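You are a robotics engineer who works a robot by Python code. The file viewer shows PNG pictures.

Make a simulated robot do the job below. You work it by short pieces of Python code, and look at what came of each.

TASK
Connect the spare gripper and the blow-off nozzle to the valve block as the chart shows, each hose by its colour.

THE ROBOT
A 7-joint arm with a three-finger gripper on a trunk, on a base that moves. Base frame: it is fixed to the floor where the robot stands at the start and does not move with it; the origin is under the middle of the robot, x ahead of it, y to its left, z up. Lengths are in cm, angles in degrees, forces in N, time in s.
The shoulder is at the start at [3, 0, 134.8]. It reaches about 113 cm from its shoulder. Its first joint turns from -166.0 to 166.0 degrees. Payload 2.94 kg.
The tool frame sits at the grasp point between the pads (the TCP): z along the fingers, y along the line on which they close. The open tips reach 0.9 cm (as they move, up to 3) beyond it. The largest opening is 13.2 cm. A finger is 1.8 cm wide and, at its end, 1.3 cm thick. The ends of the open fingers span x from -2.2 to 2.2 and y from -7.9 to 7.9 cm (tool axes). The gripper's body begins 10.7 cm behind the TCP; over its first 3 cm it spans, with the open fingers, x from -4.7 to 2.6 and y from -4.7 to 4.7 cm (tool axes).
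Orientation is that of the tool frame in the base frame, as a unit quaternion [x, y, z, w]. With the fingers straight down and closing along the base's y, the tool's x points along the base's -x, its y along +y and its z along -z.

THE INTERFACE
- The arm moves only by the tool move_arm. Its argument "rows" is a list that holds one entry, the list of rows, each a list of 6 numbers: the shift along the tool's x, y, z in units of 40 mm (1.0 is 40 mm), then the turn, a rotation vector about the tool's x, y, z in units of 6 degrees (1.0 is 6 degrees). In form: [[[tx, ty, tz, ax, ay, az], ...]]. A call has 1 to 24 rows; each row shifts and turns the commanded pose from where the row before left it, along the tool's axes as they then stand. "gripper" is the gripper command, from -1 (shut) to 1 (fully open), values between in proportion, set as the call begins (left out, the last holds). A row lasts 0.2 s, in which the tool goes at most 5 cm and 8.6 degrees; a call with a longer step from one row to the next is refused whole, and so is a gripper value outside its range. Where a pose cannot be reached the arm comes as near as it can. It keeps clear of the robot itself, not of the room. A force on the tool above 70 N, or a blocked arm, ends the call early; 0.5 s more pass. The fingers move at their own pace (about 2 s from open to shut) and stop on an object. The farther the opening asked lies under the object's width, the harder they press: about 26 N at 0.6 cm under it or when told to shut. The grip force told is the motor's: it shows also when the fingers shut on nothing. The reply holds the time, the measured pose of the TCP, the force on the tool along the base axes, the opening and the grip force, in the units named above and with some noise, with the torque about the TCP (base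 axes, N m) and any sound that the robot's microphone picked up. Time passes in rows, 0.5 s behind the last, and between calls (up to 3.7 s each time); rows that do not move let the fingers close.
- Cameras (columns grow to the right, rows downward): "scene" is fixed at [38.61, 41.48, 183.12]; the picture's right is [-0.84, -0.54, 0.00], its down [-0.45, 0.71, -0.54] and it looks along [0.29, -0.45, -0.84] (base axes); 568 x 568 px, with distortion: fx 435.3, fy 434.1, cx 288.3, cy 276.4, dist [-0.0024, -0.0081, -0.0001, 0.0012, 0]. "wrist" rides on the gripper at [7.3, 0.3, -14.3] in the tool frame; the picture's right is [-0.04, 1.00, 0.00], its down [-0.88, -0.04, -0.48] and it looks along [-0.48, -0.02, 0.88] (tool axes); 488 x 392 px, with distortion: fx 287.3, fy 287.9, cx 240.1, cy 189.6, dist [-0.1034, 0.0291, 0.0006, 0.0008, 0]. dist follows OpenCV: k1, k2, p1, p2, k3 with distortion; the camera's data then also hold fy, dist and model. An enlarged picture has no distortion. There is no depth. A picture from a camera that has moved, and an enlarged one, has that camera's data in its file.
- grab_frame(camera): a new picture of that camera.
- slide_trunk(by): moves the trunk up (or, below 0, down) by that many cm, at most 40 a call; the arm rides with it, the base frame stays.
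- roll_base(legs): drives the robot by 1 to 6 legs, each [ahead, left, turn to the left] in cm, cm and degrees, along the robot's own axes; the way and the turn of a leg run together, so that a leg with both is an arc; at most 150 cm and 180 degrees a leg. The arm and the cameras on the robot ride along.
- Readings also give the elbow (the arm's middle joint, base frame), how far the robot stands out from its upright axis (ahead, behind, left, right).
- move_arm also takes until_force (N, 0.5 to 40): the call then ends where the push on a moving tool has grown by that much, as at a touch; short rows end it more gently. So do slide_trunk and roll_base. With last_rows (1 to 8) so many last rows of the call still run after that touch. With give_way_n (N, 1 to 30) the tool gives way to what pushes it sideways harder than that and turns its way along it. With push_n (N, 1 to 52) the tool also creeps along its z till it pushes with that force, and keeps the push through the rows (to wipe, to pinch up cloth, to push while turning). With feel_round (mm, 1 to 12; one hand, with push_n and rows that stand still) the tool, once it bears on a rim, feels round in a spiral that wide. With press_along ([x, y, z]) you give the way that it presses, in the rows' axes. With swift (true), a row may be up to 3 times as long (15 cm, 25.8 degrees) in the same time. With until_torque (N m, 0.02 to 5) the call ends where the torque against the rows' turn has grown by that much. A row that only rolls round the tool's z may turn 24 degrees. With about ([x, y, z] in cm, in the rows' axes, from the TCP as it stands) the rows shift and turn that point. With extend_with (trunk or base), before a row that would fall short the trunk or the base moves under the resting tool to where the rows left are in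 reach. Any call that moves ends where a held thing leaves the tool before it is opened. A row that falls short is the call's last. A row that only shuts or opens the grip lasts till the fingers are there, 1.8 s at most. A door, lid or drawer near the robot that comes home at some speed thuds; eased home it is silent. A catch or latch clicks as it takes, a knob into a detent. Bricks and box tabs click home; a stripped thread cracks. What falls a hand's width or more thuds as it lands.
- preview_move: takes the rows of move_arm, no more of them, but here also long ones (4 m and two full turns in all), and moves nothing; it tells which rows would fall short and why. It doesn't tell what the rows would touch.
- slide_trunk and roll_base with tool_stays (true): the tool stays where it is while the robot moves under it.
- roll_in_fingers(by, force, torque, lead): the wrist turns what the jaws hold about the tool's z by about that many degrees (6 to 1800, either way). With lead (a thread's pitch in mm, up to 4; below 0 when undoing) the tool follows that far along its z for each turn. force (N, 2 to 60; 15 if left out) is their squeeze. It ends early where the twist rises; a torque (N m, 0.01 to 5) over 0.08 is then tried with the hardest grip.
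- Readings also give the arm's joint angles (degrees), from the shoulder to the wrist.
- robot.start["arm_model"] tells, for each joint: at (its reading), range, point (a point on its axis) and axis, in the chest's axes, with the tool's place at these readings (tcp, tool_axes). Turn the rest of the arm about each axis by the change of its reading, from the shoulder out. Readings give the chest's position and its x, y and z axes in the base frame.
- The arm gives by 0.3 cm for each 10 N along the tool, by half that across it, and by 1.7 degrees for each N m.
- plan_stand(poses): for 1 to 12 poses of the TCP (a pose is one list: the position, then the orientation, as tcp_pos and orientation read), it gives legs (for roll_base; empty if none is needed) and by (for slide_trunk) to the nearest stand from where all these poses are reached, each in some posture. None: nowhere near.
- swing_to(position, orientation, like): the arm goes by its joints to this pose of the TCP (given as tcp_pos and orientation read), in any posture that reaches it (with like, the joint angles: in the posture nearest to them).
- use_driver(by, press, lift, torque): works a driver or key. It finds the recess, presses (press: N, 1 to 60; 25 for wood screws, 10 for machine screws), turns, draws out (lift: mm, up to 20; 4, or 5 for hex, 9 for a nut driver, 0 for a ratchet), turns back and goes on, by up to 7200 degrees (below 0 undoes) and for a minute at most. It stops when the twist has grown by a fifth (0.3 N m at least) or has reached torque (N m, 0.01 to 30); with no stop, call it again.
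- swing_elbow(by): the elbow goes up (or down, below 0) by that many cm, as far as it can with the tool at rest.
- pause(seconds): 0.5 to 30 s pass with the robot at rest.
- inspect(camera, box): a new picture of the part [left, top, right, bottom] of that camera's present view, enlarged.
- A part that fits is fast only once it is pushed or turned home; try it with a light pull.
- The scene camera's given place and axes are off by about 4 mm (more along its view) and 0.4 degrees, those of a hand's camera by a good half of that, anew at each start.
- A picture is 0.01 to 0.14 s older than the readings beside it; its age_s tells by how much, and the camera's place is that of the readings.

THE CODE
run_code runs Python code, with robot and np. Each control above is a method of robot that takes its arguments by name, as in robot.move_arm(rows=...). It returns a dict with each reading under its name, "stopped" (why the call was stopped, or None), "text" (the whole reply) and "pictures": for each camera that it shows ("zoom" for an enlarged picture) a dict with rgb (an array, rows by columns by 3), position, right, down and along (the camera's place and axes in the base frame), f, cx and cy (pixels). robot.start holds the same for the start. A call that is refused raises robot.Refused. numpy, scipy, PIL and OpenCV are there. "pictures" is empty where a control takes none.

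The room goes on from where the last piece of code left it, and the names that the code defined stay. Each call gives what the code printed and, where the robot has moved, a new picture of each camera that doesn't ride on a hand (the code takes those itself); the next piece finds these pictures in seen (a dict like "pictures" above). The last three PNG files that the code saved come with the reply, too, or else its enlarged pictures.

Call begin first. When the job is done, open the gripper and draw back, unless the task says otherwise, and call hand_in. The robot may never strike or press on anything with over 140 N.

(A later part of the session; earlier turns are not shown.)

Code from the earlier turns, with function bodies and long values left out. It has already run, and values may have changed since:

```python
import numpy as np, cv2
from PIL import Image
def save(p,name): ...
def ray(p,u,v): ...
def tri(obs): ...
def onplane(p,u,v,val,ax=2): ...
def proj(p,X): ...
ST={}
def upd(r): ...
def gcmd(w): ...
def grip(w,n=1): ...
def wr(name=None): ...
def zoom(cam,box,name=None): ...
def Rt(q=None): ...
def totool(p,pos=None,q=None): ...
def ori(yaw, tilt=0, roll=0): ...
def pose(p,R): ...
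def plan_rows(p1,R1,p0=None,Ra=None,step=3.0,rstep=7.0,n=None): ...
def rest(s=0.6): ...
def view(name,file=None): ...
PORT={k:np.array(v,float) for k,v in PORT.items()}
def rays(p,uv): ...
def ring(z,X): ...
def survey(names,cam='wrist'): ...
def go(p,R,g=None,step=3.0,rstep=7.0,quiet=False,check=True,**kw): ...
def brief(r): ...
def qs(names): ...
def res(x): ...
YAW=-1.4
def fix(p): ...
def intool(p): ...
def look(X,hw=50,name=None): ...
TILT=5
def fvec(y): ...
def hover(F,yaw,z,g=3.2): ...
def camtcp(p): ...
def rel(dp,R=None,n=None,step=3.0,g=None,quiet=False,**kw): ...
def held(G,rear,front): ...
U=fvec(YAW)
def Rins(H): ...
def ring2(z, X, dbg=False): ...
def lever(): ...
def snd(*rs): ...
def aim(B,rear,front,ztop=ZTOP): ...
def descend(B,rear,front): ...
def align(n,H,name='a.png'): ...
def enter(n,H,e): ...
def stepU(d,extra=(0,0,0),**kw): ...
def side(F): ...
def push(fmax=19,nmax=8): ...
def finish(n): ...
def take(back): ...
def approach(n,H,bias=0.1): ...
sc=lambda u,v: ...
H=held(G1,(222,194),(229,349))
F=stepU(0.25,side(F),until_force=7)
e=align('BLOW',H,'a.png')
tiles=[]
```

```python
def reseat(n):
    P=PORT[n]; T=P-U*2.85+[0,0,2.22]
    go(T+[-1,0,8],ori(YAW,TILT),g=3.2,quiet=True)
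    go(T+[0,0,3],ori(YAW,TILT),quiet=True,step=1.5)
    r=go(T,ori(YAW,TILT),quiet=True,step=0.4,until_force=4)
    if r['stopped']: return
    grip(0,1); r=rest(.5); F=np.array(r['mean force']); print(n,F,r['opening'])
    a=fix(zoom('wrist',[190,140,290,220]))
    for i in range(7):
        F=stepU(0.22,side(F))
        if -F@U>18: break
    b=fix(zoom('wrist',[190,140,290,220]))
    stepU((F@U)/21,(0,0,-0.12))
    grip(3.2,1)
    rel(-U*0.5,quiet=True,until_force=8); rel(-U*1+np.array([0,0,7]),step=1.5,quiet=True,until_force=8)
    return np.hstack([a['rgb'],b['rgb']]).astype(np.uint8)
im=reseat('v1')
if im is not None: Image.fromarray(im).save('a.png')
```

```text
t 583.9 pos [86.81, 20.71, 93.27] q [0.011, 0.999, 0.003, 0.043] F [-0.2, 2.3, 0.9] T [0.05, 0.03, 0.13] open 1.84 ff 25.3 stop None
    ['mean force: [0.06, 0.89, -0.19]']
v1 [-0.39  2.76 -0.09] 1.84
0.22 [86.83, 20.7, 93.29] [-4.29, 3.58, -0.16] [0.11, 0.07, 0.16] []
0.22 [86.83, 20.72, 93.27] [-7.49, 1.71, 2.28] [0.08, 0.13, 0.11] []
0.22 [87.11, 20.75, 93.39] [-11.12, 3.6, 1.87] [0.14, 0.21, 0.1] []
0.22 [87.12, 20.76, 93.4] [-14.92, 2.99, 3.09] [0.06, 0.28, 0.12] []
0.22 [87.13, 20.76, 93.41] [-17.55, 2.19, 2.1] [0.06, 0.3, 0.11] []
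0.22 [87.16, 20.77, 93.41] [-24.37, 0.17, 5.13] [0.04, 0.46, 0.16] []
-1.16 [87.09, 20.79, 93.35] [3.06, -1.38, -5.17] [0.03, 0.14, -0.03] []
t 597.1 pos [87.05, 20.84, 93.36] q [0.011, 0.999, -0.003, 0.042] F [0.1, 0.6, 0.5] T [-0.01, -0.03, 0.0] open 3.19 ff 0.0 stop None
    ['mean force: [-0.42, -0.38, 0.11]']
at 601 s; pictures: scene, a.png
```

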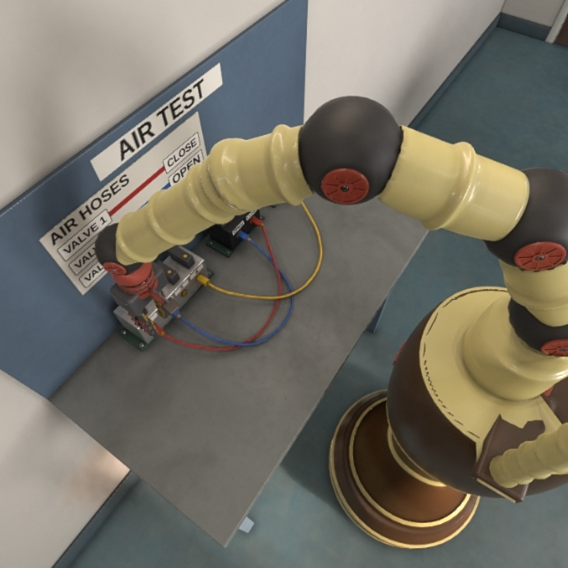

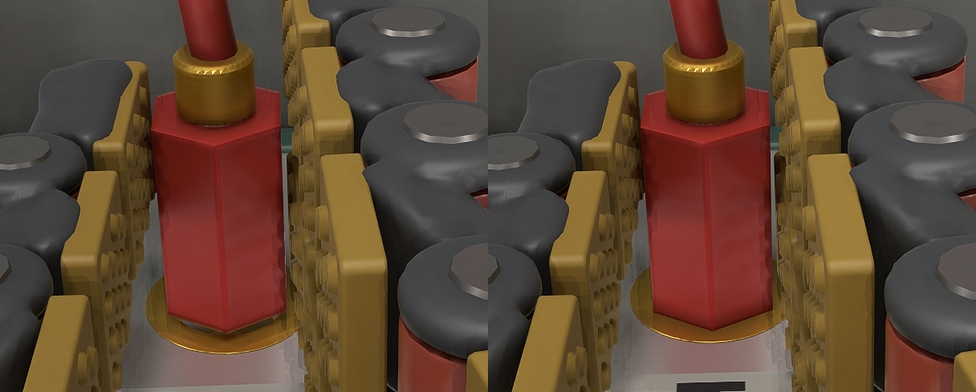

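```python
ims=[]
for n in ['v2','v4','OPEN','CLOSE']:
    im=reseat(n)
    if im is None: print('stopped at',n); break
    ims.append(cv2.resize(im,None,fx=.75,fy=.75))
Image.fromarray(np.vstack(ims)).save('a.png')
```

```text
t 606.6 pos [86.55, 15.16, 93.41] q [0.008, 0.999, 0.0, 0.044] F [1.0, 6.7, 0.2] T [0.12, -0.02, 0.23] open 1.81 ff 25.5 stop None
    ['mean force: [0.51, 3.09, -0.18]']
v2 [0.67 7.09 0.26] 1.81
0.22 [86.57, 15.18, 93.42] [-2.44, 4.34, -0.13] [0.09, 0.13, 0.21] []
0.22 [86.58, 15.2, 93.43] [-8.41, 4.15, 1.48] [0.09, 0.09, 0.17] []
0.22 [86.84, 15.3, 93.32] [-9.92, 2.92, 2.38] [0.07, 0.12, 0.1] []
0.22 [86.79, 15.17, 93.39] [-15.36, 2.18, 4.81] [0.07, 0.2, 0.13] []
0.22 [86.82, 15.17, 93.4] [-20.25, 1.94, 2.63] [0.09, 0.37, 0.11] []
-0.97 [86.86, 15.34, 93.27] [4.11, -0.39, 0.13] [0.01, 0.0, 0.03] []
t 618.0 pos [86.89, 15.32, 93.28] q [0.01, 0.999, -0.004, 0.043] F [-0.1, 0.6, -0.1] T [-0.01, 0.02, 0.0] open 3.21 ff 0.0 stop None
    ['mean force: [0.51, -0.44, -0.24]']
t 627.7 pos [86.61, 4.16, 93.42] q [0.009, 0.999, -0.004, 0.042] F [-0.9, 1.4, 0.5] T [0.01, 0.01, 0.01] open 1.83 ff 25.4 stop None
    ['mean force: [-0.09, 0.56, -0.14]']
v4 [-0.29  1.18 -0.29] 1.83
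0.22 [86.61, 4.16, 93.43] [-3.21, 1.05, 0.31] [0.05, 0.05, 0.02] []
0.22 [86.62, 4.16, 93.43] [-7.45, 2.0, 3.45] [0.04, 0.07, 0.05] []
0.22 [86.82, 4.28, 93.43] [-9.77, 1.17, 2.72] [0.05, 0.15, 0.04] []
0.22 [86.84, 4.28, 93.44] [-13.05, 1.88, 4.22] [0.05, 0.21, 0.03] []
0.22 [86.85, 4.3, 93.44] [-16.67, 1.16, 3.8] [0.04, 0.28, 0.03] []
0.22 [86.87, 4.3, 93.44] [-20.81, 0.43, 3.27] [0.01, 0.42, -0.06] []
-0.99 [86.82, 4.31, 93.39] [-1.04, -2.55, -2.17] [-0.03, 0.24, -0.06] []
t 639.8 pos [86.85, 4.4, 93.77] q [0.011, 0.999, -0.002, 0.041] F [-1.5, 0.4, 1.9] T [0.02, 0.06, 0.03] open 3.22 ff 0.1 stop None
    ['mean force: [-0.9, -1.34, -2.5]']
t 651.6 pos [86.21, -12.43, 93.42] q [0.011, 0.999, 0.0, 0.042] F [0.7, -0.4, 0.1] T [-0.04, 0.01, -0.02] open 1.85 ff 25.7 stop None
    ['mean force: [0.09, -0.15, 0.03]']
OPEN [ 0.37 -0.23 -0.21] 1.85
0.22 [86.21, -12.43, 93.42] [-3.76, 0.85, 2.54] [0.03, -0.02, 0.01] []
0.22 [86.14, -12.46, 93.46] [-7.29, 1.31, 2.25] [0.02, 0.06, 0.05] []
0.22 [86.15, -12.51, 93.43] [-10.81, 0.94, 4.04] [0.05, 0.11, 0.04] []
0.22 [86.16, -12.51, 93.44] [-13.03, 0.12, 2.99] [0.01, 0.26, 0.02] []
0.22 [86.19, -12.51, 93.45] [-18.66, 0.86, 5.02] [0.03, 0.36, 0.09] []
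-0.89 [86.14, -12.51, 93.39] [-0.97, 0.53, -0.26] [0.01, 0.14, 0.05] []
t 661.8 pos [86.26, -12.58, 93.58] q [0.015, 0.999, 0.0, 0.044] F [-0.4, 0.5, -0.5] T [0.04, 0.02, 0.02] open 3.19 ff 0.1 stop None
    ['mean force: [-0.53, 0.26, -0.32]']
t 672.1 pos [85.84, -18.37, 93.31] q [0.014, 0.999, -0.001, 0.042] F [0.2, 0.4, -0.3] T [-0.01, 0.03, 0.0] open 1.82 ff 26.1 stop None
    ['mean force: [-0.09, 0.4, 0.0]']
CLOSE [ 0.13 -0.15 -0.2 ] 1.82
0.22 [85.85, -18.36, 93.32] [-4.95, -0.51, 3.15] [-0.01, 0.0, 0.0] []
0.22 [85.88, -18.35, 93.34] [-9.75, 0.49, 3.58] [-0.01, 0.13, -0.02] []
0.22 [85.95, -18.49, 93.43] [-10.65, 0.09, 3.37] [0.01, 0.14, -0.01] []
0.22 [85.96, -18.49, 93.44] [-12.45, 0.06, 2.25] [0.02, 0.21, 0.03] []
0.22 [85.98, -18.49, 93.44] [-18.0, -0.42, 4.21] [0.02, 0.28, 0.06] []
0.22 [86.06, -18.49, 93.49] [-23.71, 0.08, 3.75] [0.04, 0.49, 0.07] []
-1.13 [86.0, -18.48, 93.46] [-1.6, 0.4, -4.53] [0.05, 0.18, 0.01] []
t 684.2 pos [85.84, -18.5, 93.45] q [0.014, 0.999, 0.0, 0.038] F [-0.2, 0.4, -1.1] T [0.0, 0.03, 0.01] open 3.21 ff 0.0 stop None
    ['mean force: [0.13, -0.18, -0.83]']
at 688 s; pictures: scene, a.png
```

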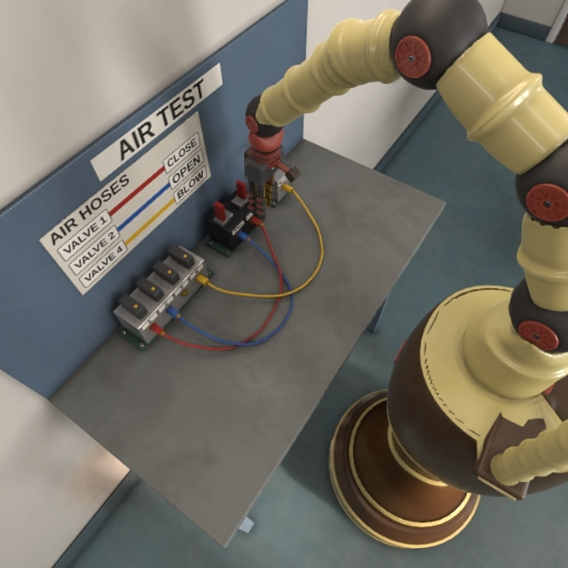

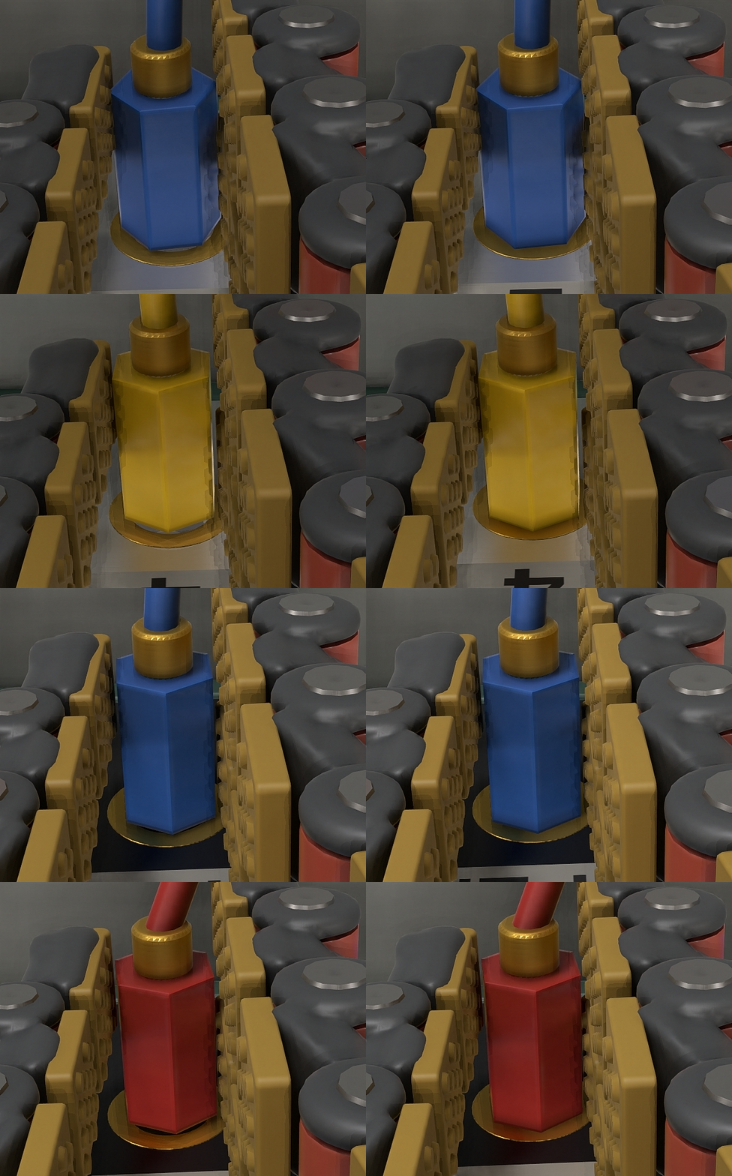

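```python
tiles=[]
go([78,-24,110],ori(0,0),g=3.2,quiet=True)
go([78,-28,112],ori(60,0),g=7,quiet=True)
for n in ['BLOW','CLOSE','OPEN','v4','v2','v1']:
    P=PORT[n]
    go([P[0]-3.5,P[1]+3.0,110 if n in('BLOW','CLOSE') else 107],ori(90+YAW,0),quiet=True); rest(0.5)
    z=look(P-U*1.2,32); tiles.append(cv2.resize(np.asarray(z['rgb']).astype(np.uint8),(488,392)))
    cv2.putText(tiles[-1],n,(10,30),cv2.FONT_HERSHEY_SIMPLEX,1,(255,255,255),2)
Image.fromarray(np.vstack([np.hstack(tiles[:3]),np.hstack(tiles[3:])])).save('a.png')
go([72,10,118],ori(40,0),quiet=True)
go([58,-38,124],ori(0,0),g=13.2); r=rest(2); brief(r)
SZ=zoom('scene',[100,130,340,370],'b.png')
```

```text
t 712.8 pos [58.13, -38.01, 123.69] q [0.001, 1.0, 0.002, 0.0] F [0.0, 0.7, 0.5] T [0.01, -0.01, -0.02] open 13.19 ff 0.0 stop None
    joints [41.2, -3.7, 26.4, 97.0, 0.4, 60.4, -41.3]
t 714.8 pos [58.12, -38.05, 123.69] q [0.001, 1.0, 0.003, 0.0] F [0.5, 0.1, -0.2] T [-0.01, 0.0, -0.03] open 13.19 ff 0.0 stop None
    ['mean force: [-0.04, 0.02, 0.15]']
at 715 s; pictures: scene, a.png, b.png
```

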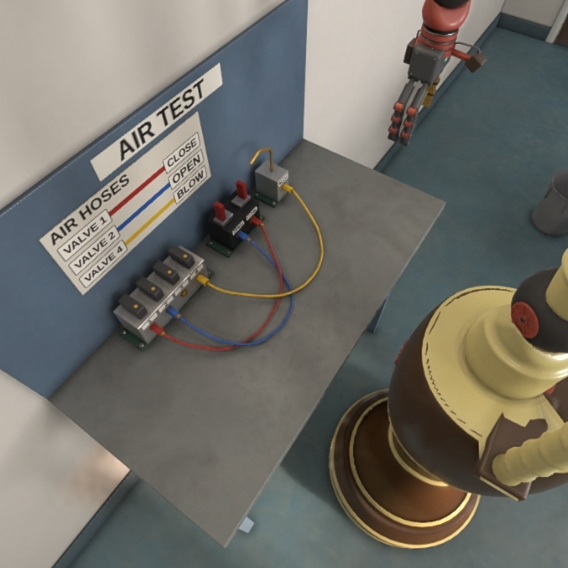

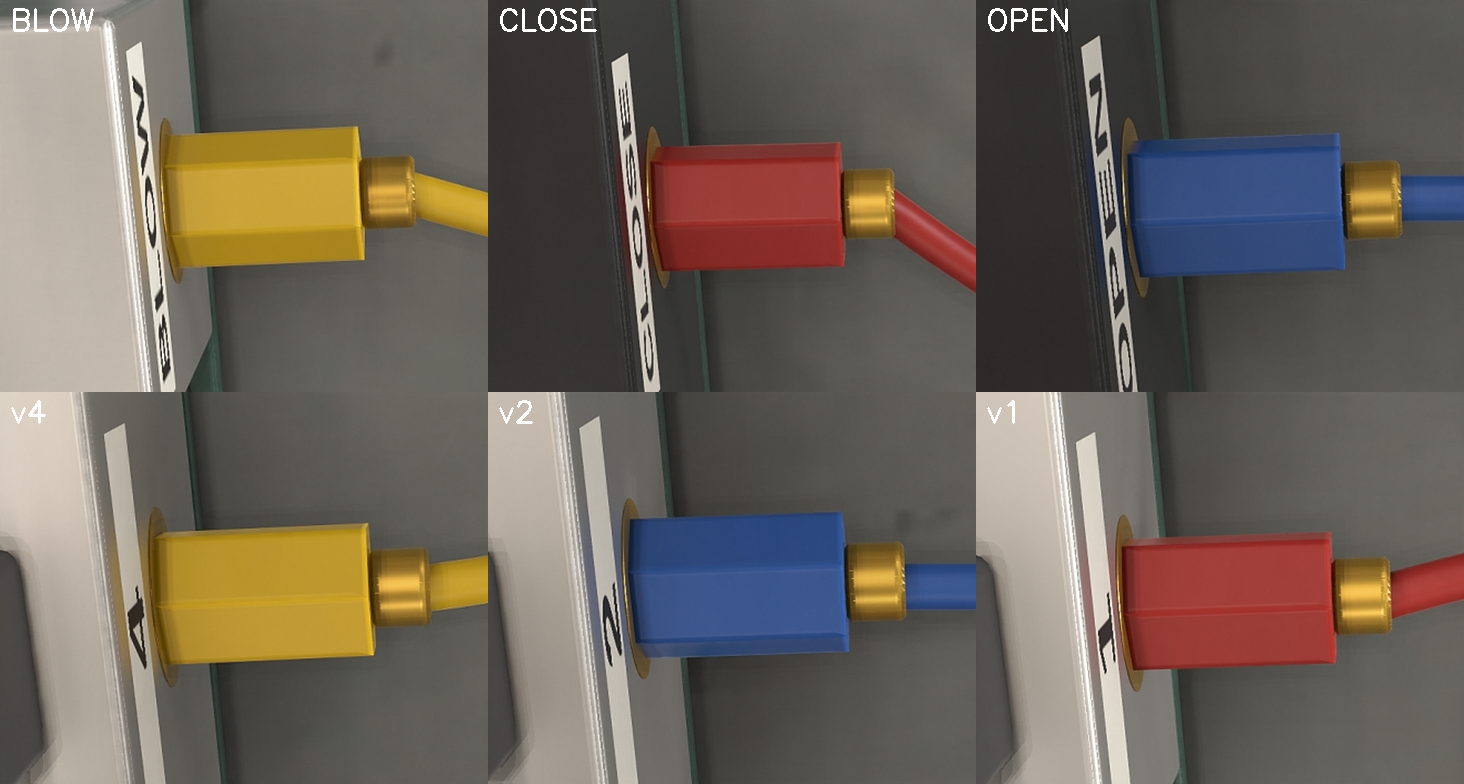

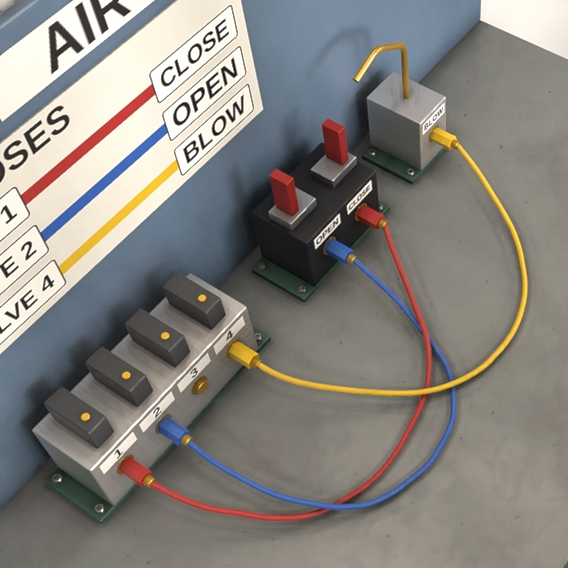

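Request:
hand_in()

```text
Handed in.
```

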